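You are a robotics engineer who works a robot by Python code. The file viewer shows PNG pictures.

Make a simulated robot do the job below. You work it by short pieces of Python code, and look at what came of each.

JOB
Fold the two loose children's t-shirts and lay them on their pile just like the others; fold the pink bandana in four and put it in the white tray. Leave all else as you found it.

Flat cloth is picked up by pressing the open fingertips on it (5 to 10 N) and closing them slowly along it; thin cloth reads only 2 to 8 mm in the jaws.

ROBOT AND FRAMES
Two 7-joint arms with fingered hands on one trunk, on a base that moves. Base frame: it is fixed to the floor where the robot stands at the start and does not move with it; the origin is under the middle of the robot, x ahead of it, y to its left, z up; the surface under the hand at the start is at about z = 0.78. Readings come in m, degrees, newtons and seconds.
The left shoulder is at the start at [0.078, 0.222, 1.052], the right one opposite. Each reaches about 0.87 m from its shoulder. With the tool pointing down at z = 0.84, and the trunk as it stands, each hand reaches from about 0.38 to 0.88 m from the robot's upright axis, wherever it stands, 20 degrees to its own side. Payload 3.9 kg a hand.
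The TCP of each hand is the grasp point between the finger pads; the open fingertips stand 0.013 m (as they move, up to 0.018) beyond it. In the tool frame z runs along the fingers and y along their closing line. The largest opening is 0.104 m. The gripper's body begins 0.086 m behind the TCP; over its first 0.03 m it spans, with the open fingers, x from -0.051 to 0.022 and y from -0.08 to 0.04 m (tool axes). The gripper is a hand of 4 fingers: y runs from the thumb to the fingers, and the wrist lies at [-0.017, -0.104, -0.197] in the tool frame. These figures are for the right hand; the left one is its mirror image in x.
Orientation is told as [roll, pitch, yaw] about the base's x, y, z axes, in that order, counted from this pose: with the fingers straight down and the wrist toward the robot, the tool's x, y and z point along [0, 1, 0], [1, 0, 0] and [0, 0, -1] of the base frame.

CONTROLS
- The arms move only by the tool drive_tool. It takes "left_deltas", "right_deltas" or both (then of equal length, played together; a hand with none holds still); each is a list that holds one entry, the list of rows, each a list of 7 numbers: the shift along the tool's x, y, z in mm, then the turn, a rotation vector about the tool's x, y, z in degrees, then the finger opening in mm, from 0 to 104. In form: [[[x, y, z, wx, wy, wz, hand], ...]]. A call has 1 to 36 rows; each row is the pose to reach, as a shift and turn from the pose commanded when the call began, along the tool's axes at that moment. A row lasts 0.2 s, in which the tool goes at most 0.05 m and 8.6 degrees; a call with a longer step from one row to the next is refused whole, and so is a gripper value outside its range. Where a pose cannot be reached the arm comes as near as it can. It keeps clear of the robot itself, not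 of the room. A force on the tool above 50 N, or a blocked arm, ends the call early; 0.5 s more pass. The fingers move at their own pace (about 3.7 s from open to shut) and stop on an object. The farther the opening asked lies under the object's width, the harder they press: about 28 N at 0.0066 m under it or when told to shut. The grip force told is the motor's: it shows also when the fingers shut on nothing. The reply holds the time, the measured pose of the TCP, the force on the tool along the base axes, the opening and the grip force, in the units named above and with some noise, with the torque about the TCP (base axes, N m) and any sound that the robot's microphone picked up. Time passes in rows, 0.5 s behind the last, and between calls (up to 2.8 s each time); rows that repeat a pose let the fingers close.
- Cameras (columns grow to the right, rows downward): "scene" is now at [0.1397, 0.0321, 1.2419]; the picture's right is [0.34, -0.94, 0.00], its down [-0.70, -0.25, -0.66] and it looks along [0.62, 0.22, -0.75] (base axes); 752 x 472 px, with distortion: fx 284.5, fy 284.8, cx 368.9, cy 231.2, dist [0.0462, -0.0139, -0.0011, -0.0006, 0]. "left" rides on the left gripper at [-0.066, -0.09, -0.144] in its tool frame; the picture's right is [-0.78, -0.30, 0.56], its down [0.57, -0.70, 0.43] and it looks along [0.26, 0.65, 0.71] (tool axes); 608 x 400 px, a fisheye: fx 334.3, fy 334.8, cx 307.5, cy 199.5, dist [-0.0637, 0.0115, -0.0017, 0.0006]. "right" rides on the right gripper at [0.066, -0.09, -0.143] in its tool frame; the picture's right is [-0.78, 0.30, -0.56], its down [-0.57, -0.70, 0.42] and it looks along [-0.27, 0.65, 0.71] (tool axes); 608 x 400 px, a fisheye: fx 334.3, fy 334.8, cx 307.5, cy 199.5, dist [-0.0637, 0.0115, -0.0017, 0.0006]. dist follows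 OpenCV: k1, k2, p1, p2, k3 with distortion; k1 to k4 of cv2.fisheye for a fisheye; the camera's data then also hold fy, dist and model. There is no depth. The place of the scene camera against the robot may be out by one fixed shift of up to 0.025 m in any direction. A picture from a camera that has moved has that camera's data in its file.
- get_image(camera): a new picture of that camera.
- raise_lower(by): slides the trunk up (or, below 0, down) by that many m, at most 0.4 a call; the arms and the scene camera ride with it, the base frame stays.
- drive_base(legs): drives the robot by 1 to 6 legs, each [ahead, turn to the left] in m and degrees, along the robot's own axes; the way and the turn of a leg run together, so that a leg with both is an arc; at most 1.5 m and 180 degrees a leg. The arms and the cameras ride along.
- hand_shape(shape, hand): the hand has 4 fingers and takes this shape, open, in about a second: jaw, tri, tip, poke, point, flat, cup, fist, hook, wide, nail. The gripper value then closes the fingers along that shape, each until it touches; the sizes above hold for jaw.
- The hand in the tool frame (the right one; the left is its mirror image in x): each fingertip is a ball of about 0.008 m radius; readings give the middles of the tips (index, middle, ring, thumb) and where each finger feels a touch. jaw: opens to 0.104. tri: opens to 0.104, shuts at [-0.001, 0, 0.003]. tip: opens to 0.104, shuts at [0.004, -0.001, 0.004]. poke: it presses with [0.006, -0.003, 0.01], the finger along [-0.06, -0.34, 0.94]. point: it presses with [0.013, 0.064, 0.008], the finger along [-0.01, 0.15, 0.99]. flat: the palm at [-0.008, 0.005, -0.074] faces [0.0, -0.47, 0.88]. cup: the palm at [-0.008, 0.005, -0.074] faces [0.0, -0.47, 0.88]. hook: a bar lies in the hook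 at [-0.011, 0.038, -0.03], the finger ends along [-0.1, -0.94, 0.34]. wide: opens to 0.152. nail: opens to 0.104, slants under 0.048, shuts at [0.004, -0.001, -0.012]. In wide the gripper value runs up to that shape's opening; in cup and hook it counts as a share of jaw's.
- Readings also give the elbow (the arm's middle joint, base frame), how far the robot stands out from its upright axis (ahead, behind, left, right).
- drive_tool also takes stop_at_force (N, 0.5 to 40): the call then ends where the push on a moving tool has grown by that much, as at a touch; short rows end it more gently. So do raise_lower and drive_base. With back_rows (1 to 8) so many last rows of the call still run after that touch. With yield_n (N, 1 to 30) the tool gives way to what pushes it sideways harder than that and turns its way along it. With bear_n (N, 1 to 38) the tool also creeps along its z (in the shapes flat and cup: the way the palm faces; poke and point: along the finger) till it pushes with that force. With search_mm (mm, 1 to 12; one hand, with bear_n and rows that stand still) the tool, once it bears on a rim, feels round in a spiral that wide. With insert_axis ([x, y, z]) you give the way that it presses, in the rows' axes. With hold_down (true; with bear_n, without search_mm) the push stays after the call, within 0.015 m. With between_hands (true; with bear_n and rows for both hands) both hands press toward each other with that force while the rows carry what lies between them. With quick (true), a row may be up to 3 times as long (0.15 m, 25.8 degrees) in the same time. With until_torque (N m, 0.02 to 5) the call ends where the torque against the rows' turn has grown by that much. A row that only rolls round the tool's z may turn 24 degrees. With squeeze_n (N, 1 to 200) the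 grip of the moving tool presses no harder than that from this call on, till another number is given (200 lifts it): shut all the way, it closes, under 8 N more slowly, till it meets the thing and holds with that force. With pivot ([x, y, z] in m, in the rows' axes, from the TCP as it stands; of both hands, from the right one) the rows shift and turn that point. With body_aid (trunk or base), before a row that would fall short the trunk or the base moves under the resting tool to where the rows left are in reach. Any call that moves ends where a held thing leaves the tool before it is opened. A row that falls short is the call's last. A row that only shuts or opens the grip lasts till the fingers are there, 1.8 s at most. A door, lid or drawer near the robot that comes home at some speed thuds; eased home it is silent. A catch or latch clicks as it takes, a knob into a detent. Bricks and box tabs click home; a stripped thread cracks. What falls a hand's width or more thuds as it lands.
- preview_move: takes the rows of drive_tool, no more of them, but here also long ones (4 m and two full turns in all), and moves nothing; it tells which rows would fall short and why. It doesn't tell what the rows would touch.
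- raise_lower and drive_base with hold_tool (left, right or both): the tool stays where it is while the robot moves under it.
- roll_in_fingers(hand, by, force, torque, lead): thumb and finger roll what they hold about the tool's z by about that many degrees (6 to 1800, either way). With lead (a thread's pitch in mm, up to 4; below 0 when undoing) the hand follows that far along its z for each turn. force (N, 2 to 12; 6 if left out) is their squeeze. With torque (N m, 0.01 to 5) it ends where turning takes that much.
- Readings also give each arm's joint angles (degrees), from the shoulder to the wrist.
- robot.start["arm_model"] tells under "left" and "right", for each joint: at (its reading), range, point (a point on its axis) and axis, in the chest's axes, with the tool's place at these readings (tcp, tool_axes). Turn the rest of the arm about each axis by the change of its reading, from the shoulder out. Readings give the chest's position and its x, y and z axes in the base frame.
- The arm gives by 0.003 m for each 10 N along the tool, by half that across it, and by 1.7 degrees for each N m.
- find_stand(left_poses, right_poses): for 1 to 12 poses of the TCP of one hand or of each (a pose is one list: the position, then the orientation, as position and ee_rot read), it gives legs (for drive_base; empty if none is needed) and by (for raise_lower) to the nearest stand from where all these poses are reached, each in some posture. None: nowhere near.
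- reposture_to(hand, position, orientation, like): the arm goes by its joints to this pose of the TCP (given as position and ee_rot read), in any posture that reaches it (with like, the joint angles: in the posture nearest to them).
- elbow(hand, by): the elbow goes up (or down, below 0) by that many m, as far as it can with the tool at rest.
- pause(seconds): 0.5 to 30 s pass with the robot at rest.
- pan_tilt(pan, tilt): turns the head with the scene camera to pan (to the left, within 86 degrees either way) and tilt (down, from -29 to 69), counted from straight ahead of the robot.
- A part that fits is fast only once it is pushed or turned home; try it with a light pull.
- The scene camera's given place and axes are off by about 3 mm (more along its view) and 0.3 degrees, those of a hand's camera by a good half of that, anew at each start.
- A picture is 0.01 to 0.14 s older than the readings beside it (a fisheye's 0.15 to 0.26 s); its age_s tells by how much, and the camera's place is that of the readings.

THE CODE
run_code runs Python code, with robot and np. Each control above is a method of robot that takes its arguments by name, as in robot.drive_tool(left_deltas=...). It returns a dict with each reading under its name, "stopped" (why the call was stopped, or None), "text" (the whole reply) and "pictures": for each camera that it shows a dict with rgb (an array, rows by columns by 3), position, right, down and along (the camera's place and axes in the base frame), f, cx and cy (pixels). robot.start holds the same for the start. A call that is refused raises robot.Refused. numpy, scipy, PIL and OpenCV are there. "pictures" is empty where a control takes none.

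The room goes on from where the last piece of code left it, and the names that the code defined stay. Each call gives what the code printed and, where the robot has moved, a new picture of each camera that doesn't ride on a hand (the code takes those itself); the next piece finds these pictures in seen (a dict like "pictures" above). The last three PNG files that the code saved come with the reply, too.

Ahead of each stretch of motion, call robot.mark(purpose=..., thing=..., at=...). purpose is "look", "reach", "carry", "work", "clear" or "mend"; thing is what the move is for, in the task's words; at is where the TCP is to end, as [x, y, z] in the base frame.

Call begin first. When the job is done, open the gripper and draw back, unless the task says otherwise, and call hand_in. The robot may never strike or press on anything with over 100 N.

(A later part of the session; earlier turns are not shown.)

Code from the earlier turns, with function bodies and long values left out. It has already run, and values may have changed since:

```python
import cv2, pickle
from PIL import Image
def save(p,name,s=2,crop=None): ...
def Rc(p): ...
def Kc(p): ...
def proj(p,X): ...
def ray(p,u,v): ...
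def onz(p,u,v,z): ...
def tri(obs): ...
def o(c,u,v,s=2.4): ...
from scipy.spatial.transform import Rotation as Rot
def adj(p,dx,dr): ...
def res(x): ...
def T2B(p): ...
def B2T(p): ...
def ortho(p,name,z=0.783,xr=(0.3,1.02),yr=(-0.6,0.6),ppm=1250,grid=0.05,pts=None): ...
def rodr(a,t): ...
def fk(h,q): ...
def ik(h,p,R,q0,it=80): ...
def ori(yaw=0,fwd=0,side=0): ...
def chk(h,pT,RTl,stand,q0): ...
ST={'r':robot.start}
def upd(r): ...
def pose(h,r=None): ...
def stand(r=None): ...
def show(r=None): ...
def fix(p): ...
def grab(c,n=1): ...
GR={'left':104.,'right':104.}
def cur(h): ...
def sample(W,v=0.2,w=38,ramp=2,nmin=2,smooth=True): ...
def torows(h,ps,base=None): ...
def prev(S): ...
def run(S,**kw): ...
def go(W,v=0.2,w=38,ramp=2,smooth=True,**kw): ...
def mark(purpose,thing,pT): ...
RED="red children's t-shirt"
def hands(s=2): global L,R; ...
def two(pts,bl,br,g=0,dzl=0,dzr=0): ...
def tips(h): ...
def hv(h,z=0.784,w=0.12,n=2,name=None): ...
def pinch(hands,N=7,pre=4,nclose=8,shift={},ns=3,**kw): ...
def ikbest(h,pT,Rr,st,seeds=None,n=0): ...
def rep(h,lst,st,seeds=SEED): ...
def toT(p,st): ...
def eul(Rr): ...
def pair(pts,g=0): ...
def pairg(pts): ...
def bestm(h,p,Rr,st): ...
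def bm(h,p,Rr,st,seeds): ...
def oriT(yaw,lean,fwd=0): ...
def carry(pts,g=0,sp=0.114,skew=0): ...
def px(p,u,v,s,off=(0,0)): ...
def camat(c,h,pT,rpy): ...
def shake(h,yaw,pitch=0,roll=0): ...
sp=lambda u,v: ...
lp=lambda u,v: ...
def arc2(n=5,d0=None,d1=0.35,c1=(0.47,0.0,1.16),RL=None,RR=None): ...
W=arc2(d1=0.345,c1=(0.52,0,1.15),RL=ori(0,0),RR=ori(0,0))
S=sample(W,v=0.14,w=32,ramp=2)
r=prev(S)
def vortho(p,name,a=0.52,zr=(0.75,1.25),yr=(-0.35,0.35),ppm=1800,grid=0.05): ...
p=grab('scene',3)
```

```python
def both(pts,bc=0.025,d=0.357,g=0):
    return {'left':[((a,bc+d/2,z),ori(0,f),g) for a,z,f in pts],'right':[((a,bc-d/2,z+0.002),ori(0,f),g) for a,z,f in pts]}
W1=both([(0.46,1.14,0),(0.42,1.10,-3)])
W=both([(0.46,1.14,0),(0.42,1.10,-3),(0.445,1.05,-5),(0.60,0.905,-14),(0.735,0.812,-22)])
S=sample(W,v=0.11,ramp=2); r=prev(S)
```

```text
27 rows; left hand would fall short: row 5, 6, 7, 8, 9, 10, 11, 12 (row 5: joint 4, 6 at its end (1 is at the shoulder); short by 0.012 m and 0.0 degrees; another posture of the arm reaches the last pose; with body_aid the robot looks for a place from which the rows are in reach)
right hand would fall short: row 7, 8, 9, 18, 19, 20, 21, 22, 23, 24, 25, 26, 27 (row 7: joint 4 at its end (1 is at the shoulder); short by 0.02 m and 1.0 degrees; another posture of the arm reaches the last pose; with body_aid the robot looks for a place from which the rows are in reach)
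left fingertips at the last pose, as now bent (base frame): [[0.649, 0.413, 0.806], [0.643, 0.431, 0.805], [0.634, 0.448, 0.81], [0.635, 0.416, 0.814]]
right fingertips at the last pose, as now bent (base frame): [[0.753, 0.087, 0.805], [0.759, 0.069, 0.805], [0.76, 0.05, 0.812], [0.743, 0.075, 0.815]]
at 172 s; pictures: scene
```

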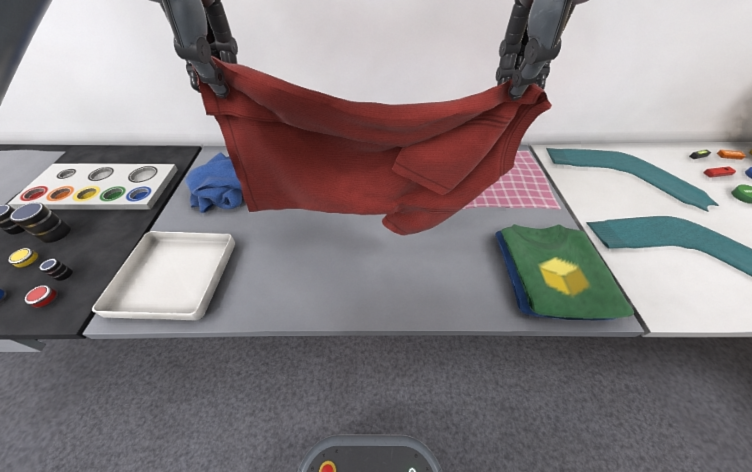

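```python
mark('mend',RED,pose('right')[0]); upd(robot.elbow(hand='right',by=-0.16)); show(); print({k:v for k,v in ST['r'].items() if 'elbow' in k})
for a0,f0 in [(0.44,0),(0.45,0),(0.44,-6),(0.46,4)]:
    W=both([(a0+0.03,1.125,f0/2),(a0,1.08,f0),(a0+0.03,1.03,f0-2),(0.61,0.905,-12),(0.745,0.812,-20)])
    S=sample(W,v=0.11,ramp=2); print(a0,f0); r=prev(S)
```

```text
t 173.4 stopped None stand [ 0.029 -0.004  0.3    1.126]
  left [0.52   0.1718 1.1493] rpy [-0.   0.2  0.1] F [ 0.   0.1 -0.4] w 0.0061 gf 27.8 q [  58.   60.  -15.  131.   70. -115.   62.]
  right [ 0.5198 -0.1713  1.149 ] rpy [0.2 0.2 0.1] F [-0.2 -0.  -0.3] w 0.0013 gf 28.1 q [-60. 128.  93. 125.  93. -76.  66.]
   right hand out of reach, approached as far as the arm can row 1
{'left_elbow': [0.1719, 0.4998, 1.1031], 'right_elbow': [0.3222, -0.3719, 1.276]}
0.44 0
26 rows; left hand would fall short: row 5, 6, 7, 8, 9, 10 (row 5: joint 4, 6 at its end (1 is at the shoulder); short by 0.017 m and 0.0 degrees; another posture of the arm reaches the last pose; with body_aid the robot looks for a place from which the rows are in reach)
right hand would fall short: row 6, 7, 8, 16, 17, 18, 19, 20, 21, 22, 23, 24, 25, 26 (row 6: joint 4 at its end (1 is at the shoulder); short by 0.011 m and 0.0 degrees; another posture of the arm reaches the last pose; with body_aid the robot looks for a place from which the rows are in reach)
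left fingertips at the last pose, as now bent (base frame): [[0.659, 0.416, 0.806], [0.653, 0.434, 0.805], [0.644, 0.451, 0.811], [0.644, 0.419, 0.814]]
right fingertips at the last pose, as now bent (base frame): [[0.762, 0.091, 0.806], [0.768, 0.073, 0.806], [0.769, 0.053, 0.813], [0.752, 0.079, 0.816]]
0.45 0
25 rows; left hand would fall short: row 5, 6, 7, 8, 9 (row 5: joint 4 at its end (1 is at the shoulder); short by 0.019 m and 0.0 degrees; another posture of the arm reaches the last pose; with body_aid the robot looks for a place from which the rows are in reach)
right hand would fall short: row 6, 7, 16, 17, 18, 19, 20, 21, 22, 23, 24, 25 (row 6: joint 4 at its end (1 is at the shoulder); short by 0.008 m and 0.0 degrees; another posture of the arm reaches the last pose; with body_aid the robot looks for a place from which the rows are in reach)
left fingertips at the last pose, as now bent (base frame): [[0.659, 0.416, 0.806], [0.653, 0.434, 0.805], [0.644, 0.451, 0.811], [0.644, 0.419, 0.814]]
right fingertips at the last pose, as now bent (base frame): [[0.762, 0.091, 0.806], [0.768, 0.073, 0.806], [0.769, 0.053, 0.813], [0.752, 0.079, 0.816]]
0.44 -6
26 rows; left hand would fall short: row 6, 7, 8, 9 (row 6: joint 4, 6 at its end (1 is at the shoulder); short by 0.024 m and 1.0 degrees; another posture of the arm reaches the last pose; with body_aid the robot looks for a place from which the rows are in reach)
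right hand would fall short: row 16, 17, 18, 19, 20, 21, 22, 23, 24, 25, 26 (row 16: joint 1, 2 at its end (1 is at the shoulder); short by 0.006 m and 0.0 degrees; another posture of the arm reaches the last pose; with body_aid the robot looks for a place from which the rows are in reach)
left fingertips at the last pose, as now bent (base frame): [[0.659, 0.416, 0.806], [0.653, 0.434, 0.805], [0.644, 0.451, 0.811], [0.644, 0.419, 0.814]]
right fingertips at the last pose, as now bent (base frame): [[0.762, 0.091, 0.806], [0.768, 0.073, 0.806], [0.769, 0.053, 0.813], [0.752, 0.079, 0.816]]
0.46 4
25 rows; left hand would fall short: row 5, 6, 7, 8, 9 (row 5: joint 4, 6 at its end (1 is at the shoulder); short by 0.023 m and 1.0 degrees; another posture of the arm reaches the last pose; with body_aid the robot looks for a place from which the rows are in reach)
right hand would fall short: row 6, 7, 15, 16, 17, 18, 19, 20, 21, 22, 23, 24, 25 (row 6: joint 4 at its end (1 is at the shoulder); short by 0.017 m and 1.0 degrees; another posture of the arm reaches the last pose; with body_aid the robot looks for a place from which the rows are in reach)
left fingertips at the last pose, as now bent (base frame): [[0.659, 0.416, 0.806], [0.653, 0.434, 0.805], [0.644, 0.451, 0.811], [0.644, 0.419, 0.814]]
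right fingertips at the last pose, as now bent (base frame): [[0.762, 0.091, 0.806], [0.768, 0.073, 0.806], [0.769, 0.053, 0.813], [0.752, 0.079, 0.816]]
at 174 s; pictures: scene
```

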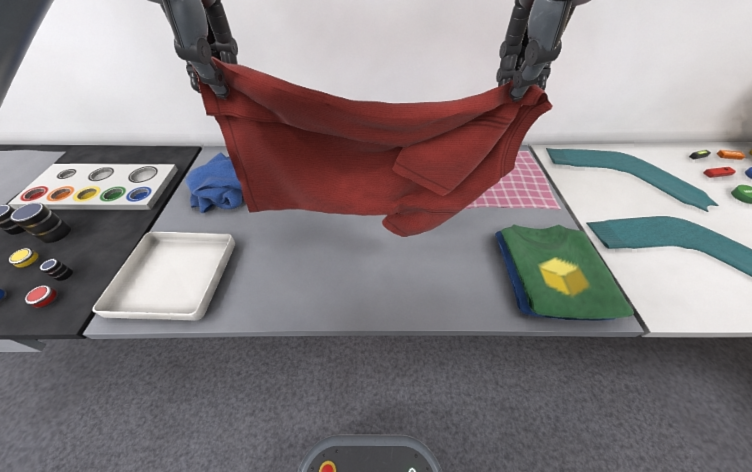

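```python
st=stand(); qR=np.array(ST['r']['right_joint angles']); qL=np.array(ST['r']['left_joint angles'])
def track(h,ps,st,q0):
    q=np.array(q0,float); errs=[]; qs=[]
    for p_,R_,g in ps:
        q,e=chk(h,p_,R_,st,q); errs.append(e); qs.append(q)
    return np.array(errs),np.array(qs)
for dz in [0,-0.05,-0.1,-0.15,-0.2]:
  for da in [0,-0.05]:
    W=both([(0.47,1.125,4),(0.44,1.08,4),(0.47,1.03,0),(0.61,0.905,-12),(0.745,0.812,-20)])
    S=sample(W,v=0.11,ramp=2); s2=(st[0]+da,st[1],st[2],st[3]+dz)
    eL,QL=track('left',S['left'],s2,qL); eR,QR=track('right',S['right'],s2,qR)
    print(dz,da,'L',np.round(eL.max(),3),'R',np.round(eR.max(),3),np.argmax(eR),np.round(QR[-1]))
# joint interpolation
pR,RR_=pose('right')
for seed in [[58,60,-15,131,70,-110,62],[60,70,-30,130,90,-100,60],[90,80,-60,128,90,-90,60],[110,85,-80,126,90,-80,60]]:
    q1,e=chk('right',pR,RR_,st,seed); P=np.array([fk('right',qR+(q1-qR)*s)[0] for s in np.linspace(0,1,11)])+[st[0],st[1],st[3]]
    print(np.round(q1),round(e,4)); print(np.round(P[1::2],2).tolist(),np.round(np.linalg.norm(P-pose('left')[0],axis=1).max(),2))
```

```text
0 0 L 0.052 R 0.18 25 [-64. 145.  49. 109.  82. -31.  67.]
0 -0.05 L 0.039 R 0.216 25 [-64. 145.  49. 107.  82. -29.  66.]
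-0.05 0 L 0.065 R 0.16 25 [-64. 145.  54. 107.  89. -36.  62.]
-0.05 -0.05 L 0.005 R 0.197 25 [-64. 145.  54. 104.  88. -33.  61.]
-0.1 0 L 0.008 R 0.144 25 [-64. 145.  59. 104.  94. -41.  57.]
-0.1 -0.05 L 0.002 R 0.182 25 [-64. 145.  58. 102.  93. -38.  56.]
-0.15 0 L 0.0 R 0.133 25 [-64. 145.  65. 101.  98. -47.  53.]
-0.15 -0.05 L 0.003 R 0.171 25 [-64. 145.  63.  99.  97. -44.  52.]
-0.2 0 L 0.0 R 0.126 25 [-64. 145.  70.  98. 101. -53.  50.]
-0.2 -0.05 L 0.007 R 0.164 25 [-64. 145.  69.  96.  99. -49.  49.]
[  60.   62.  -17.  132.   72. -113.   64.] 0.0001
[[0.52, -0.24, 1.17], [0.5, -0.34, 1.19], [0.49, -0.38, 1.17], [0.51, -0.34, 1.14], [0.52, -0.23, 1.14]] 0.55
[  66.   75.  -27.  132.   80. -101.   67.] 0.0
[[0.52, -0.22, 1.17], [0.51, -0.31, 1.19], [0.5, -0.34, 1.18], [0.52, -0.31, 1.16], [0.52, -0.22, 1.15]] 0.51
[ 91.  90. -55. 134.  89. -85.  68.] 0.0
[[0.52, -0.21, 1.16], [0.52, -0.28, 1.18], [0.52, -0.3, 1.17], [0.52, -0.27, 1.16], [0.52, -0.21, 1.15]] 0.48
[111.  93. -77. 135.  92. -79.  68.] 0.0
[[0.52, -0.21, 1.16], [0.52, -0.28, 1.18], [0.52, -0.3, 1.17], [0.53, -0.26, 1.16], [0.53, -0.2, 1.15]] 0.47
at 174 s; pictures: none, as the robot has not moved
```

```python
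def selfmotion(h,p,R_,st,q0,sign,n=120,step=3):
    a,b,hd,z=st; Rz=Rot.from_euler('z',-hd,degrees=True).as_matrix(); pc=Rz@(np.array(p)-[a,b,z]); Rc=Rz@R_
    q=np.array(q0,float); out=[]; pv=None
    for k in range(n):
        pp,RR,P,A=fk(h,q); J=np.r_[np.cross(A,pp-P).T,0.3*A.T]; nv=np.linalg.svd(J)[2][-1]
        if pv is None:
            if np.sign(fk(h,q+nv*0.5)[2][3][2]-P[3][2])!=sign: nv=-nv
        elif nv@pv<0: nv=-nv
        pv=nv; q2,e=ik(h,pc,Rc,q+nv*step,it=10)
        if e>1e-3 or np.abs(q2-q).max()<0.2: break
        q=q2; out.append((q.copy(),fk(h,q)[2][3][2]+z))
    return out
for a_,b_,z_ in [(0.50,-0.26,1.15),(0.50,-0.30,1.15),(0.50,-0.34,1.15),(0.50,-0.38,1.15),(0.46,-0.26,1.15),(0.46,-0.30,1.15),(0.46,-0.34,1.15),(0.48,-0.36,1.13)]:
    S=sample({'right':[((a_,b_,z_),ori(0,0),0)],'left':[((a_,b_+0.345,z_),ori(0,0),0)]},v=0.1); e,Q=track('right',S['right'],st,qR); eL,QL=track('left',S['left'],st,qL)
    o=selfmotion('right',(a_,b_,z_),ori(0,0),st,Q[-1],-1)
    print((a_,b_,z_),np.round(e.max(),3),np.round(eL.max(),3),np.round(Q[-1]),'->',(np.round(o[-1][0]),round(o[-1][1],2)) if o else None)
```

```text
(0.5, -0.26, 1.15) 0.0 0.0 [-61. 112.  92. 129.  95. -76.  53.] -> (array([-83., 112., 114., 129.,  93., -77.,  53.]), np.float64(1.25))
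(0.5, -0.3, 1.15) 0.0 0.0 [-62. 108.  92. 127.  96. -75.  47.] -> (array([  36.,   68.,   11.,  131.,   75., -113.,   46.]), np.float64(1.07))
(0.5, -0.34, 1.15) 0.0 0.0 [-63. 104.  91. 124.  97. -75.  40.] -> (array([  31.,   67.,   17.,  128.,   74., -113.,   39.]), np.float64(1.06))
(0.5, -0.38, 1.15) 0.0 0.0 [-63. 101.  90. 121.  98. -74.  33.] -> (array([  28.,   67.,   22.,  125.,   73., -113.,   32.]), np.float64(1.06))
(0.46, -0.26, 1.15) 0.0 0.0 [-59. 106.  95. 136.  98. -79.  54.] -> (array([  38.,   68.,   12.,  140.,   81., -116.,   56.]), np.float64(1.08))
(0.46, -0.3, 1.15) 0.0 0.0 [-60. 101.  94. 134.  98. -78.  47.] -> (array([  30.,   69.,   20.,  138.,   81., -115.,   48.]), np.float64(1.07))
(0.46, -0.34, 1.15) 0.0 0.0 [-61.  97.  93. 131.  99. -78.  40.] -> (array([  24.,   69.,   27.,  135.,   80., -115.,   41.]), np.float64(1.06))
(0.48, -0.36, 1.13) 0.0 0.0 [-64.  98.  90. 129.  96. -73.  38.] -> (array([  22.,   65.,   25.,  132.,   74., -113.,   35.]), np.float64(1.04))
at 174 s; pictures: none, as the robot has not moved
```

```python
def bothb(pts,d=0.357,g=0):
    return {'left':[((a,bc+d/2,z),ori(0,f),g) for a,bc,z,f in pts],'right':[((a,bc-d/2,z+0.002),ori(0,f),g) for a,bc,z,f in pts]}
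for a0,b0 in [(0.48,-0.13),(0.47,-0.16),(0.47,-0.2)]:
    W=bothb([(a0,b0,1.15,0),(a0,b0,1.14,0),(0.475,0.0,1.11,0),(0.485,0.025,1.05,0),(0.62,0.025,0.905,-12),(0.755,0.025,0.812,-20)])
    S=sample(W,v=0.11,ramp=2); print(a0,b0); r=prev(S)
```

```text
0.48 -0.13
34 rows; left hand would fall short: row 15, 16, 17 (row 15: joint 4, 6 at its end (1 is at the shoulder); short by 0.008 m and 0.0 degrees; another posture of the arm reaches the last pose; with body_aid the robot looks for a place from which the rows are in reach)
right hand would fall short: row 24, 25, 26, 27, 28, 29, 30, 31, 32, 33, 34 (row 24: joint 1, 2 at its end (1 is at the shoulder); short by 0.007 m and 0.0 degrees; another posture of the arm reaches the last pose; with body_aid the robot looks for a place from which the rows are in reach)
left fingertips at the last pose, as now bent (base frame): [[0.668, 0.419, 0.806], [0.662, 0.437, 0.805], [0.653, 0.454, 0.811], [0.654, 0.422, 0.814]]
right fingertips at the last pose, as now bent (base frame): [[0.772, 0.094, 0.807], [0.777, 0.076, 0.807], [0.778, 0.057, 0.813], [0.761, 0.082, 0.816]]
0.47 -0.16
37 rows; left hand would fall short: row 18, 19 (row 18: joint 4, 6 at its end (1 is at the shoulder); short by 0.009 m and 0.0 degrees; another posture of the arm reaches the last pose; with body_aid the robot looks for a place from which the rows are in reach)
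right hand would fall short: row 26, 27, 28, 29, 30, 31, 32, 33, 34, 35, 36 (row 26: joint 1, 2 at its end (1 is at the shoulder); short by 0.009 m and 1.0 degrees; another posture of the arm reaches the last pose; with body_aid the robot looks for a place from which the rows are in reach)
left fingertips at the last pose, as now bent (base frame): [[0.668, 0.419, 0.806], [0.662, 0.437, 0.805], [0.653, 0.454, 0.811], [0.654, 0.422, 0.814]]
right fingertips at the last pose, as now bent (base frame): [[0.772, 0.094, 0.807], [0.777, 0.076, 0.807], [0.778, 0.057, 0.813], [0.761, 0.082, 0.816]]
0.47 -0.2
41 rows; left hand would fall short: row 19, 20, 21 (row 19: joint 4, 6 at its end (1 is at the shoulder); short by 0.016 m and 0.0 degrees; another posture of the arm reaches the last pose; with body_aid the robot looks for a place from which the rows are in reach)
right hand would fall short: row 27, 28, 29, 30, 31, 32, 33, 34, 35, 36 (row 27: joint 1, 2 at its end (1 is at the shoulder); short by 0.011 m and 1.0 degrees; another posture of the arm reaches the last pose; with body_aid the robot looks for a place from which the rows are in reach)
left fingertips at the last pose, as now bent (base frame): [[0.668, 0.419, 0.806], [0.662, 0.437, 0.805], [0.653, 0.454, 0.811], [0.654, 0.422, 0.814]]
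right fingertips at the last pose, as now bent (base frame): [[0.772, 0.094, 0.807], [0.777, 0.076, 0.807], [0.778, 0.057, 0.813], [0.761, 0.082, 0.816]]
at 174 s; pictures: scene
```

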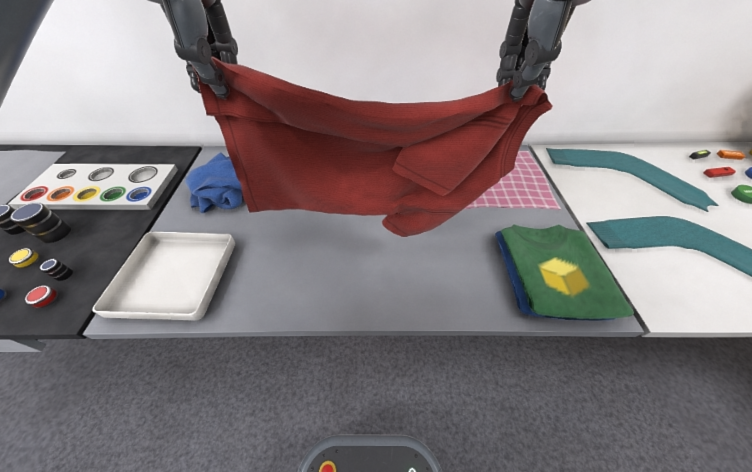

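```python
W=bothb([(0.48,-0.14,1.15,0)],d=0.352); S=sample(W,v=0.13,ramp=2); r=prev(S)
if 'every row' in r['text']:
    mark('mend',RED,W['right'][-1][0]); run(S); upd(robot.elbow(hand='right',by=-0.15)); show(); print({k:v for k,v in ST['r'].items() if 'elbow' in k})
```

```text
8 rows; every row is in reach
left fingertips at the last pose, as now bent (base frame): [[0.458, 0.177, 1.148], [0.453, 0.195, 1.147], [0.442, 0.212, 1.151], [0.442, 0.179, 1.151]]
right fingertips at the last pose, as now bent (base frame): [[0.56, -0.143, 1.148], [0.566, -0.161, 1.148], [0.565, -0.181, 1.152], [0.548, -0.156, 1.152]]
t 178.5 stopped None stand [ 0.028 -0.004  0.3    1.125]
  left [0.4794 0.0356 1.1508] rpy [ 0.1  0.1 -0.2] F [ 0.5  0.2 -0.4] w 0.0061 gf 27.6 q [  90.   60.  -47.  133.   82. -105.   88.]
  right [ 0.4791 -0.316   1.152 ] rpy [ 0.   0.  -0.2] F [-0.1  0.1 -0.1] w 0.0013 gf 28.0 q [  32.   68.   17.  133.   77. -115.   44.]
{'left_elbow': [0.211, 0.467, 1.2201], 'right_elbow': [0.3641, -0.3932, 1.067]}
at 179 s; pictures: scene
```

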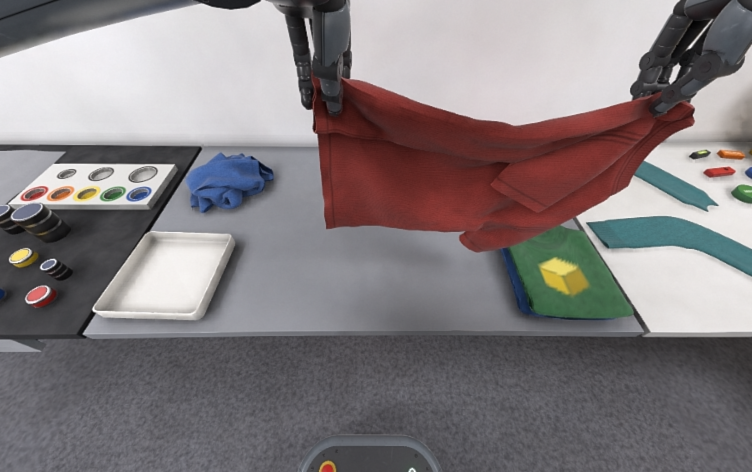

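```python
p=grab('scene',3); vortho(p,'v.png',a=0.48,yr=(-0.45,0.2));
for a0 in [0.47,0.485,0.50]:
    W=bothb([(a0,-0.03,1.14,0),(a0,0.025,1.09,0),(a0+0.025,0.025,1.035,-2),(0.635,0.025,0.905,-12),(0.765,0.025,0.812,-20)],d=0.362)
    S=sample(W,v=0.11,ramp=2); print(a0); r=prev(S)
```

```text
0.47
29 rows; left hand would fall short: row 9, 10, 11 (row 9: joint 4, 6 at its end (1 is at the shoulder); short by 0.013 m and 1.0 degrees; another posture of the arm reaches the last pose; with body_aid the robot looks for a place from which the rows are in reach)
right hand would fall short: row 19, 20, 21, 22, 23, 24, 25, 26, 27, 28, 29 (row 19: joint 1, 2 at its end (1 is at the shoulder); short by 0.015 m and 1.0 degrees; another posture of the arm reaches the last pose; with body_aid the robot looks for a place from which the rows are in reach)
left fingertips at the last pose, as now bent (base frame): [[0.677, 0.425, 0.806], [0.671, 0.443, 0.805], [0.662, 0.461, 0.81], [0.663, 0.428, 0.814]]
right fingertips at the last pose, as now bent (base frame): [[0.782, 0.096, 0.807], [0.788, 0.078, 0.807], [0.788, 0.058, 0.813], [0.771, 0.083, 0.816]]
0.485
29 rows; every row is in reach
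left fingertips at the last pose, as now bent (base frame): [[0.677, 0.425, 0.806], [0.671, 0.443, 0.805], [0.662, 0.461, 0.81], [0.663, 0.428, 0.814]]
right fingertips at the last pose, as now bent (base frame): [[0.782, 0.096, 0.807], [0.788, 0.078, 0.807], [0.788, 0.058, 0.813], [0.771, 0.083, 0.816]]
0.5
28 rows; every row is in reach
left fingertips at the last pose, as now bent (base frame): [[0.677, 0.425, 0.806], [0.671, 0.443, 0.805], [0.662, 0.461, 0.81], [0.663, 0.428, 0.814]]
right fingertips at the last pose, as now bent (base frame): [[0.782, 0.096, 0.807], [0.788, 0.078, 0.807], [0.788, 0.058, 0.813], [0.771, 0.083, 0.816]]
at 179 s; pictures: scene, v.png
```

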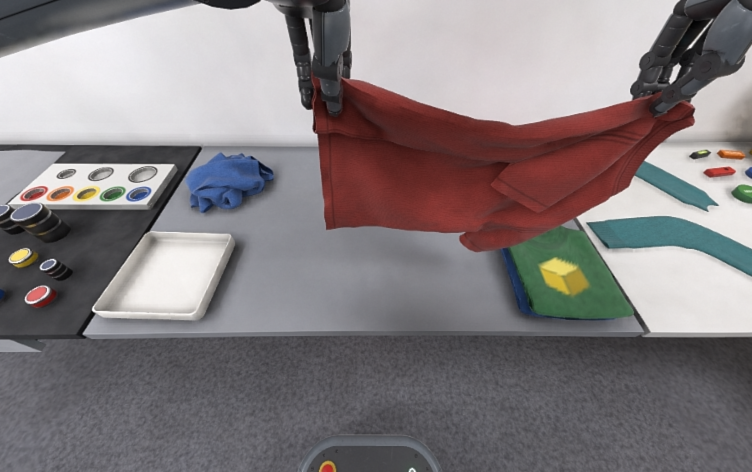

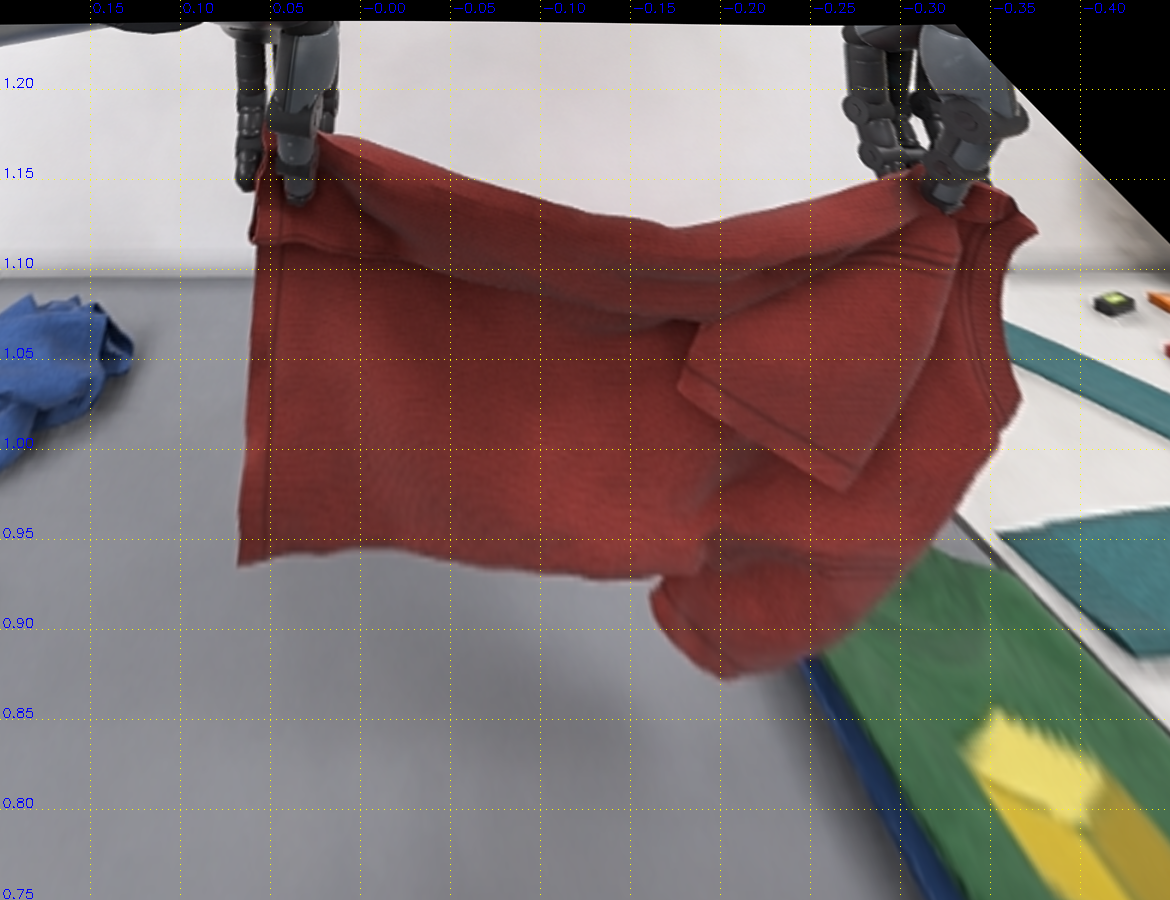

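```python
a0=0.495
W=bothb([(a0,-0.03,1.135,0),(a0,0.025,1.075,0),(a0+0.025,0.025,1.025,-2),(0.645,0.025,0.905,-12),(0.77,0.025,0.812,-20)],d=0.364)
S=sample(W,v=0.11,ramp=2); r=prev(S)
if 'every row' in r['text']:
    mark('work',RED,W['right'][-1][0]); run(S); show()
    p=grab('scene',3); ortho(p,'o.png',z=0.785,xr=(0.36,0.96),yr=(-0.35,0.35),ppm=1700); hands(1.5)
```

```text
28 rows; every row is in reach
left fingertips at the last pose, as now bent (base frame): [[0.682, 0.428, 0.806], [0.676, 0.446, 0.805], [0.667, 0.463, 0.81], [0.667, 0.431, 0.814]]
right fingertips at the last pose, as now bent (base frame): [[0.787, 0.097, 0.807], [0.793, 0.079, 0.807], [0.793, 0.059, 0.813], [0.777, 0.084, 0.816]]
t 185.7 stopped None stand [ 0.028 -0.004  0.3    1.124]
  left [0.7704 0.2069 0.812 ] rpy [ 0.  19.7  0.3] F [ 0.5 -0.1 -0.4] w 0.0061 gf 28.2 q [ 68.  29. -56.  43.  63. -70.  25.]
  right [ 0.77   -0.1559  0.8147] rpy [ 0.1 19.8  0.1] F [-0.5  0.4  0. ] w 0.0013 gf 27.8 q [ 70.  24. -58.  42.  62. -70.  30.]
   left joints allow a turn about the tool's z of [20.0, -30.0]
   right joints allow a turn about the tool's z of [30.0, -20.0]
at 186 s; pictures: scene, o.png, l.png, r.png
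```

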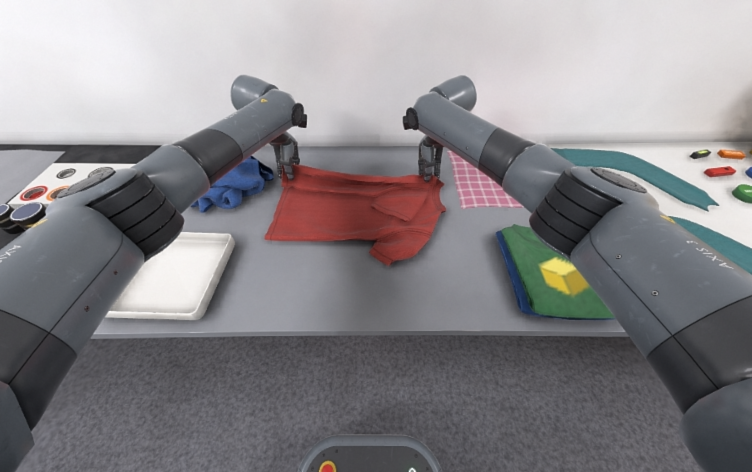

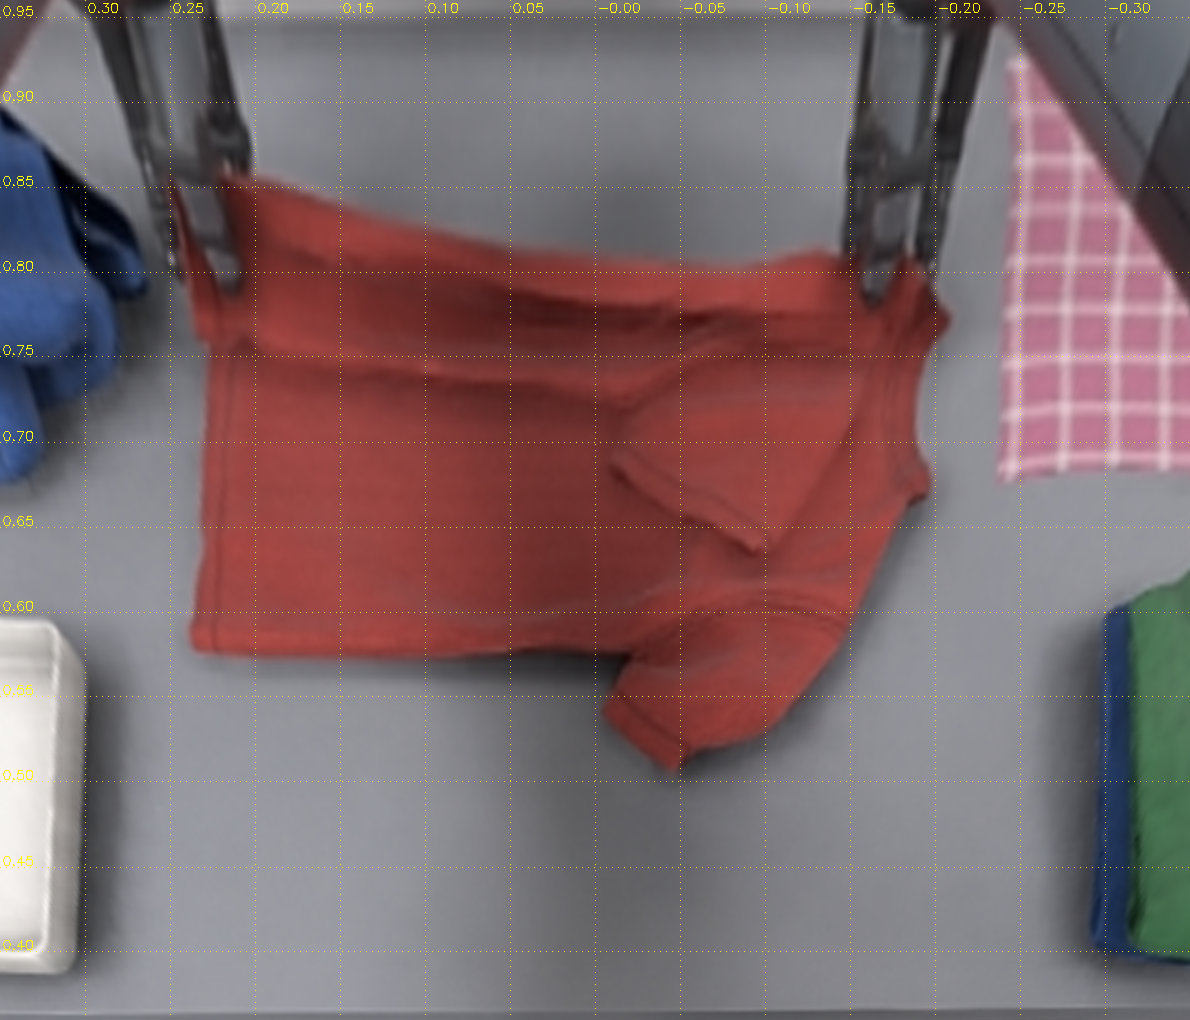

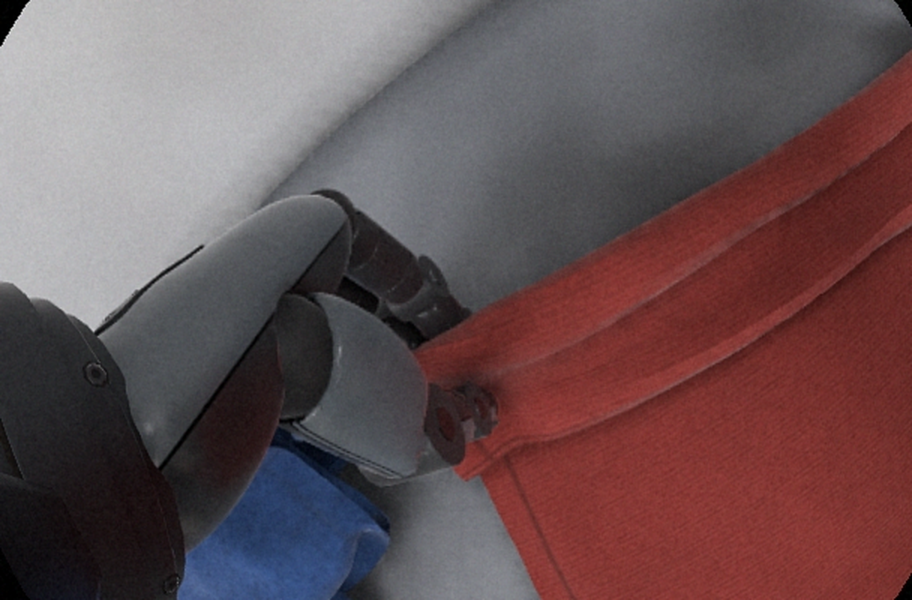

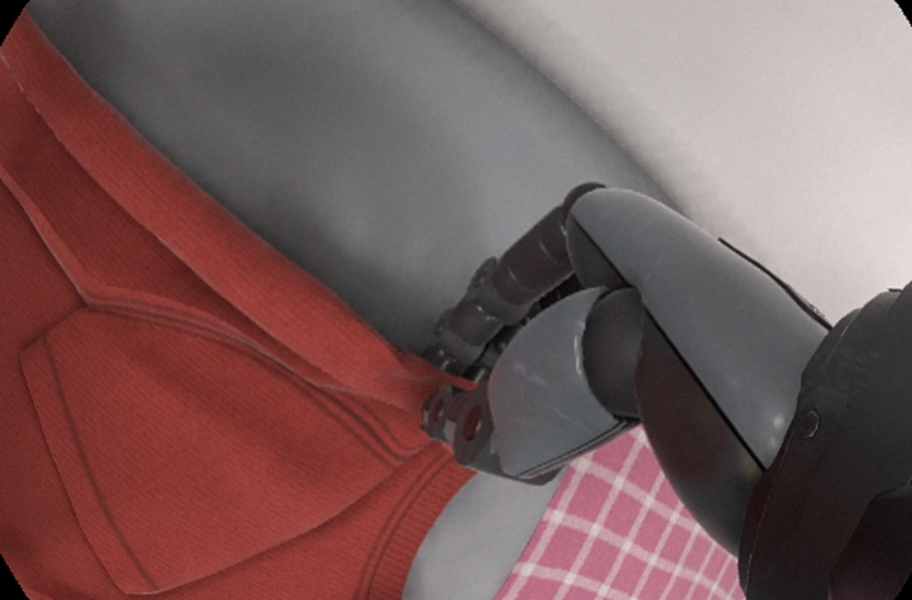

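```python
W={'left':[((0.775,0.207,0.802),ori(0,-20),8),((0.792,0.207,0.806),ori(0,-14),36),((0.805,0.207,0.835),ori(0,-8),46),((0.775,0.207,0.885),ori(0,0),50)],
   'right':[((0.775,-0.156,0.806),ori(0,-20),6),((0.790,-0.156,0.810),ori(0,-14),34),((0.797,-0.156,0.838),ori(0,-8),46),((0.77,-0.15,0.885),ori(0,0),50)]}
S=sample(W,v=0.1,ramp=1); r=prev(S)
if 'every row' in r['text']:
    mark('clear',RED,W['right'][-1][0]); run(S); show()
    p=grab('scene',3); ortho(p,'o.png',z=0.785,xr=(0.36,0.96),yr=(-0.35,0.35),ppm=1700); hands(1.5)
```

```text
12 rows; every row is in reach
left fingertips at the last pose, as now bent (base frame): [[0.688, 0.43, 0.882], [0.682, 0.448, 0.881], [0.672, 0.465, 0.885], [0.672, 0.432, 0.885]]
right fingertips at the last pose, as now bent (base frame): [[0.787, 0.103, 0.88], [0.793, 0.085, 0.88], [0.792, 0.065, 0.884], [0.775, 0.09, 0.884]]
t 189.2 stopped None stand [ 0.029 -0.004  0.3    1.125]
  left [0.7755 0.2076 0.8848] rpy [ 0.   0.5 -0.2] F [ 0.   0.4 -0.4] w 0.0493 gf 0.0 q [ 60.  47. -54.  78.  49. -63.  44.]
  right [ 0.7697 -0.1506  0.8846] rpy [0.  0.2 0. ] F [-0.5  0.2 -0.4] w 0.0496 gf 0.0 q [ 62.  41. -56.  79.  45. -66.  50.]
   left joints allow a turn about the tool's z of [60.0, -80.0]
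   right joints allow a turn about the tool's z of [70.0, -70.0]
at 189 s; pictures: scene, o.png, l.png, r.png
```

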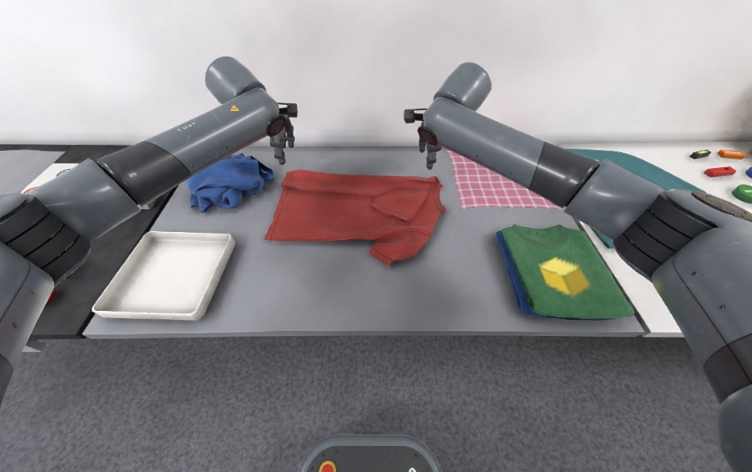

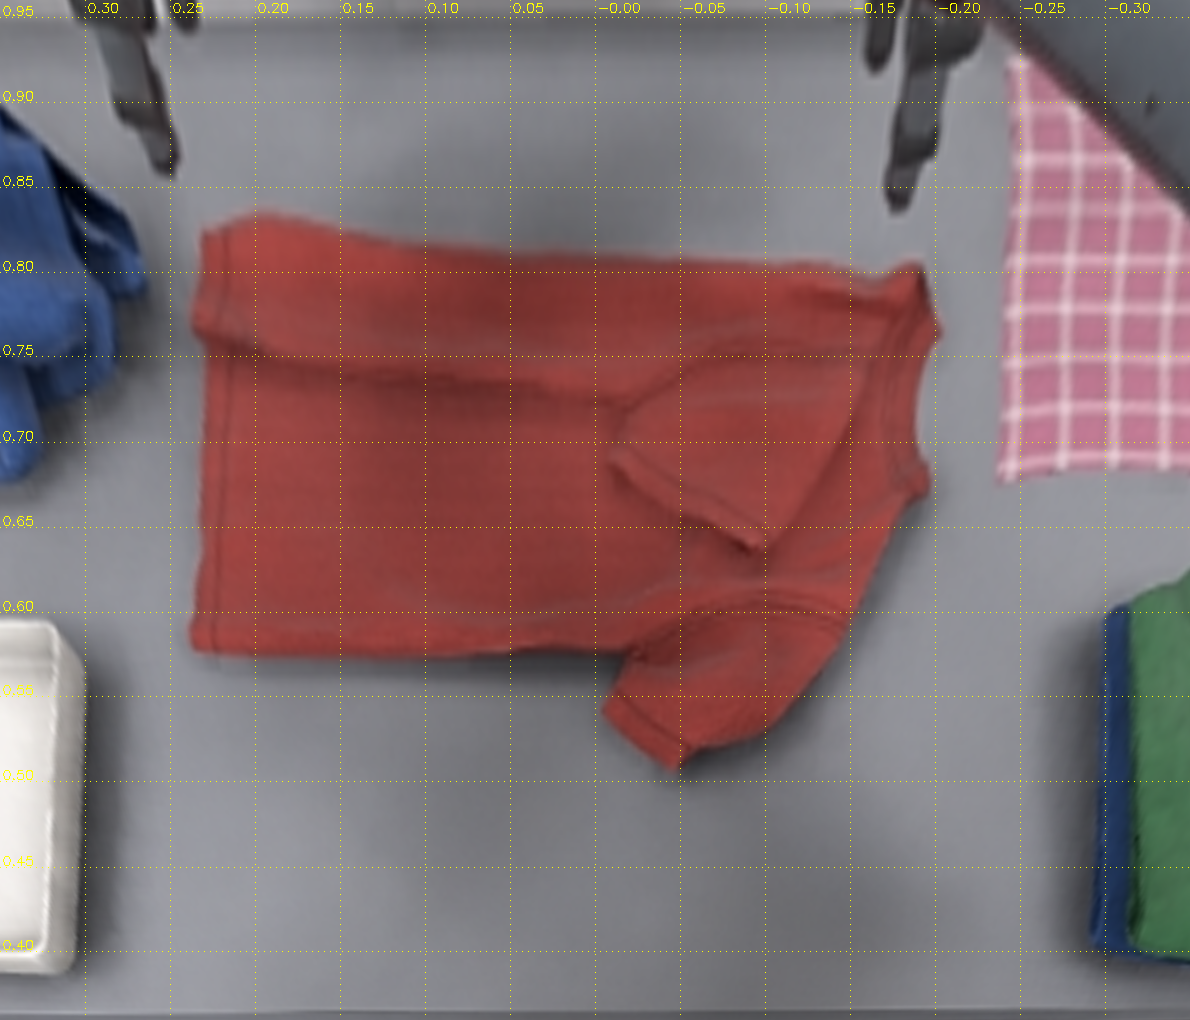

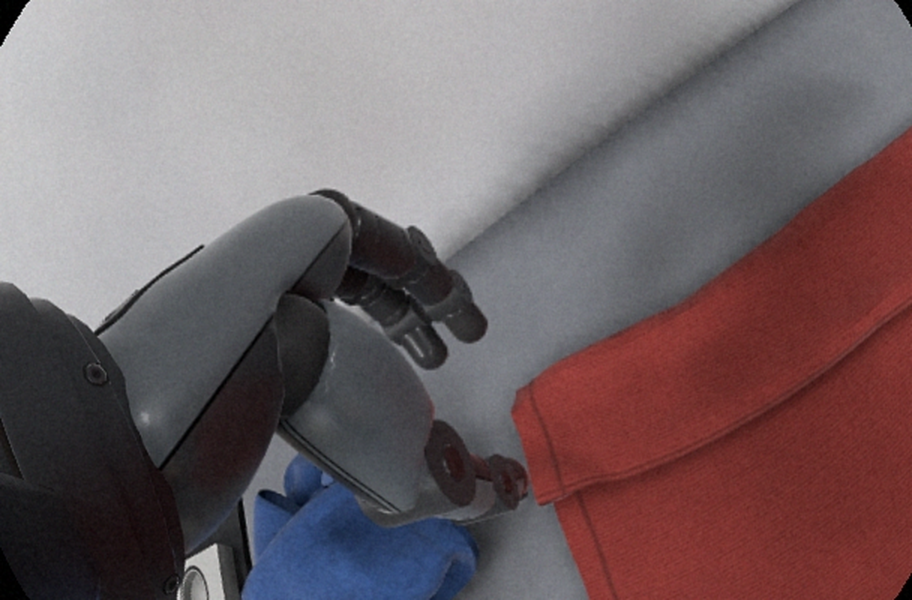

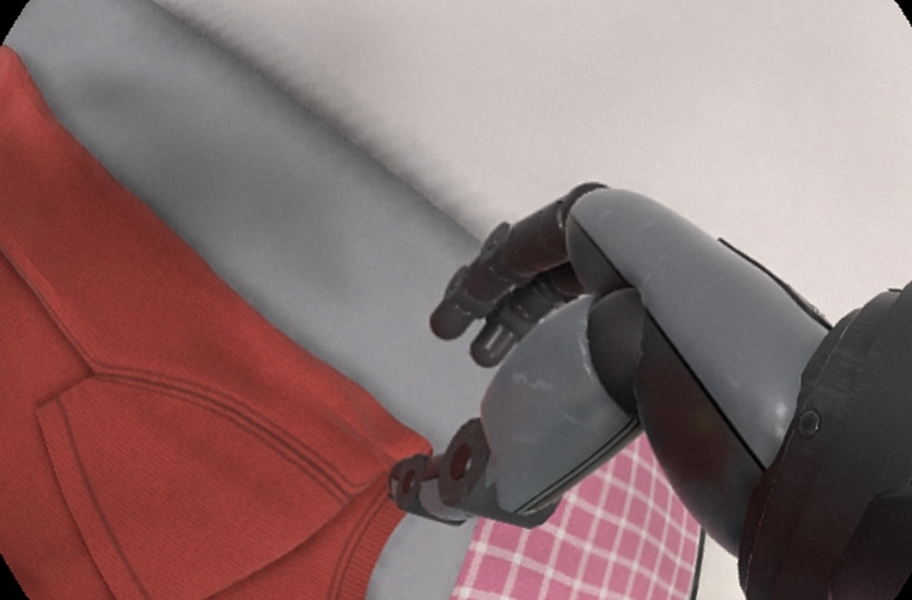

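```python
W={'left':[((0.66,0.212,0.875),ori(0,0),54),((0.575,0.215,0.835),ori(0,0),56)],
   'right':[((0.62,-0.10,0.885),ori(0,0),54),((0.505,-0.06,0.855),ori(0,0),56)]}
S=sample(W,v=0.2,ramp=2); r=prev(S)
if 'every row' in r['text']:
    mark('reach',RED,W['right'][-1][0]); run(S); show()
    hands(1.5); hv('right',w=0.14)
```

```text
9 rows; every row is in reach
left fingertips at the last pose, as now bent (base frame): [[0.516, 0.381, 0.83], [0.51, 0.401, 0.83], [0.504, 0.421, 0.834], [0.451, 0.37, 0.831]]
right fingertips at the last pose, as now bent (base frame): [[0.528, 0.118, 0.851], [0.535, 0.098, 0.851], [0.541, 0.078, 0.855], [0.467, 0.088, 0.852]]
t 191.4 stopped None stand [ 0.029 -0.004  0.3    1.124]
  left [0.5752 0.2143 0.8337] rpy [-0.1 -0.4 -0.1] F [ 0.4  0.3 -0.3] w 0.055 gf 0.0 q [ 31.  72. -50. 126.  33. -64.  68.]
  right [ 0.5051 -0.059   0.855 ] rpy [-0.2  0.   0.1] F [-0.3 -0.2 -0.1] w 0.055 gf 0.1 q [ 44.  50. -64. 133.  23. -91.  83.]
   left joints allow a turn about the tool's z of [230.0, -110.0]
   right joints allow a turn about the tool's z of [80.0, -260.0]
at 191 s; pictures: scene, l.png, r.png, ro.png
```

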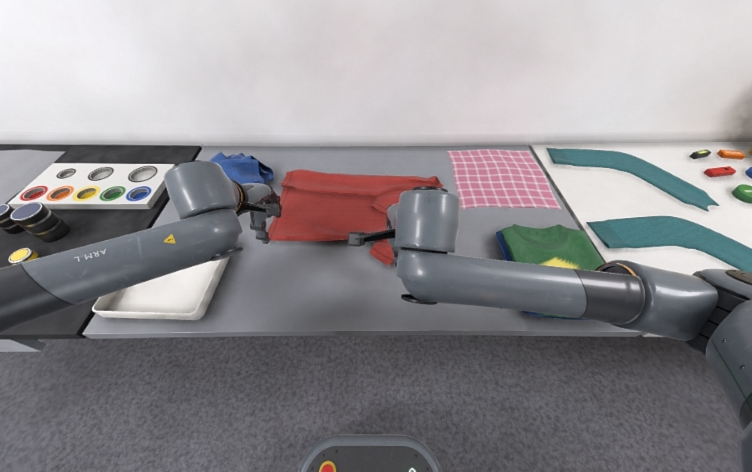

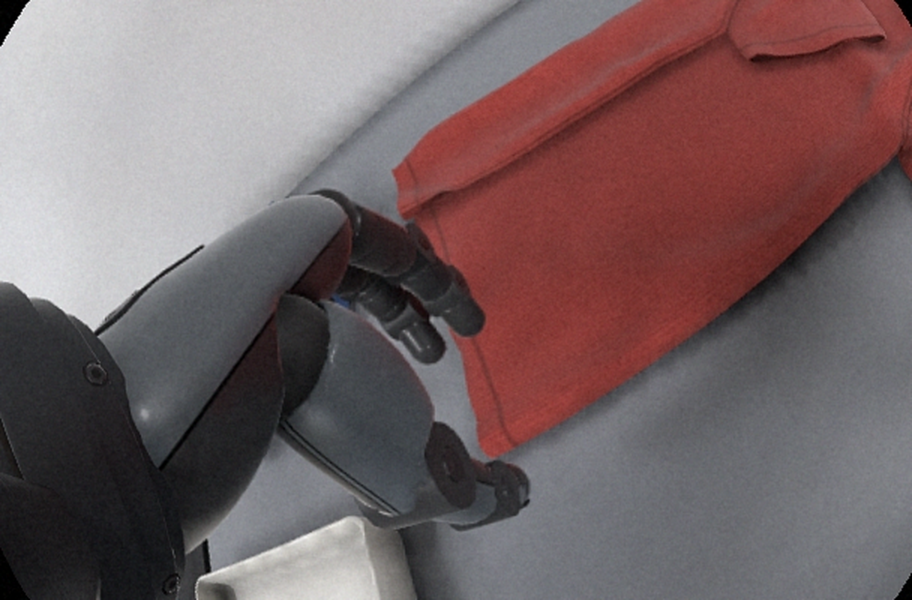

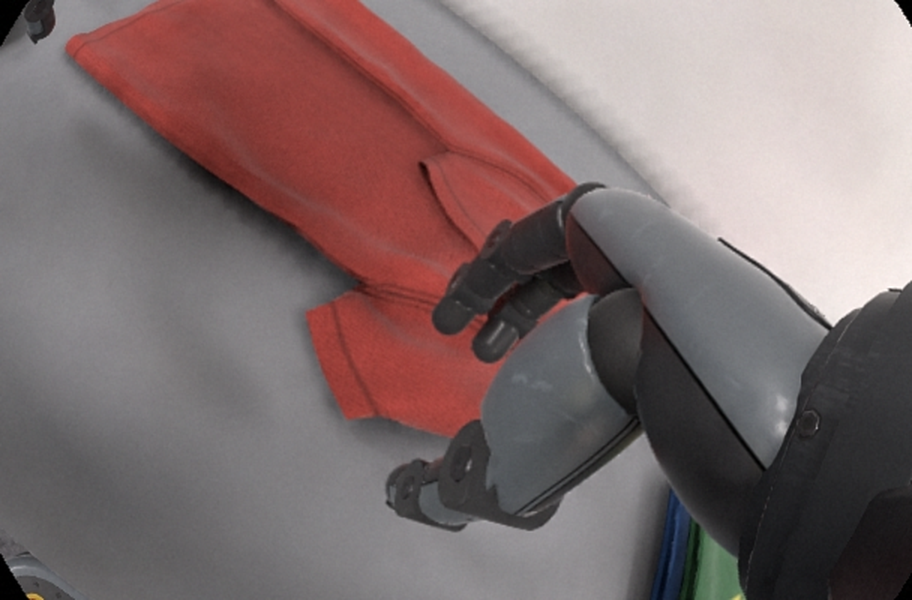

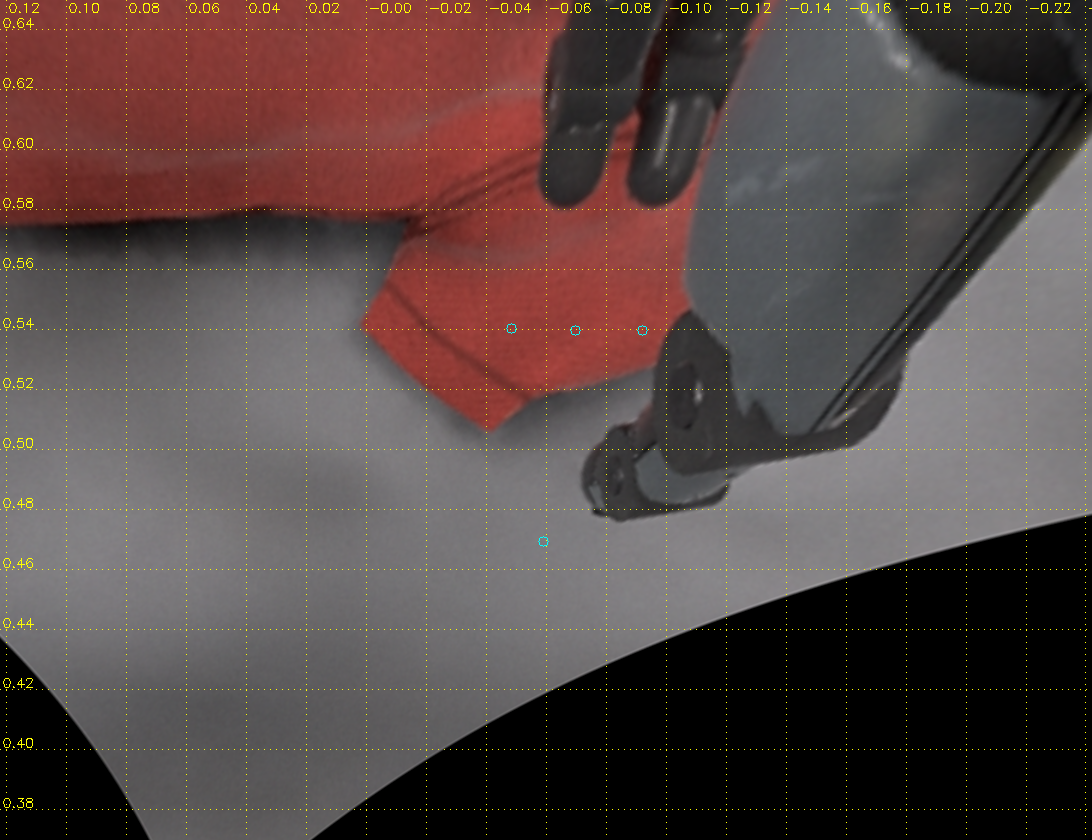

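```python
def pinch2(hs,N=7,pre=4,shift={},drift={},ns=3,nclose=None,g1=0,post=0,**kw):
    D={}; nclose=nclose or int(np.ceil(max(GR[h] for h in hs)/5.8))
    for h in hs:
        g=GR[h]; p,R_=pose(h); d=1000*R_.T@np.array(shift.get(h,(0,0,0)),float); e=1000*R_.T@np.array(drift.get(h,(0,0,0)),float)
        rows=[[*map(float,d*min(1,(i+1)/ns)),0,0,0,g] for i in range(pre)]+[[*map(float,d+e*(i+1)/nclose),0,0,0,float(g+(g1-g)*(i+1)/nclose)] for i in range(nclose)]
        rows+=[rows[-1]]*post
        D[h+'_deltas']=[rows]
    r=upd(robot.drive_tool(**D,bear_n=N,**kw))
    for h in hs: GR[h]=float(g1)
    return r
mark('reach',RED,(0.525,-0.085,0.797))
go({'left':[((0.570,0.213,0.813),ori(0,0),52)],'right':[((0.523,-0.085,0.820),ori(0,0),52)]},v=0.12,ramp=1)
pinch2(['left','right'],shift={'left':(0,0,-0.019),'right':(0,0,-0.019)},drift={'left':(0.018,0,0),'right':(0.012,0,0)}); show(); hands(1.5)
```

```text
t 195.2 stopped stopped in row 10 (left hand): the held thing left the tool; the commanded pose is now the measured one stand [ 0.028 -0.004  0.3    1.124]
  left [0.5802 0.2123 0.7899] rpy [-0.2 -0.7 -0.2] F [1.  0.4 2.2] w 0.0147 gf 27.4 q [ 28.  68. -53. 121.  27. -61.  68.]
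  right [ 0.5311 -0.0847  0.7976] rpy [ 0.4 -0.9 -0.2] F [ 0.3 -0.4  1.2] w 0.0189 gf 27.0 q [ 38.  52. -66. 126.  17. -80.  82.]
   left joints allow a turn about the tool's z of [220.0, -110.0]
   right joints allow a turn about the tool's z of [80.0, -250.0]
   stopped in row 10 (left hand) the held thing left the tool; the commanded pose is now the measured one
at 195 s; pictures: scene, l.png, r.png
```

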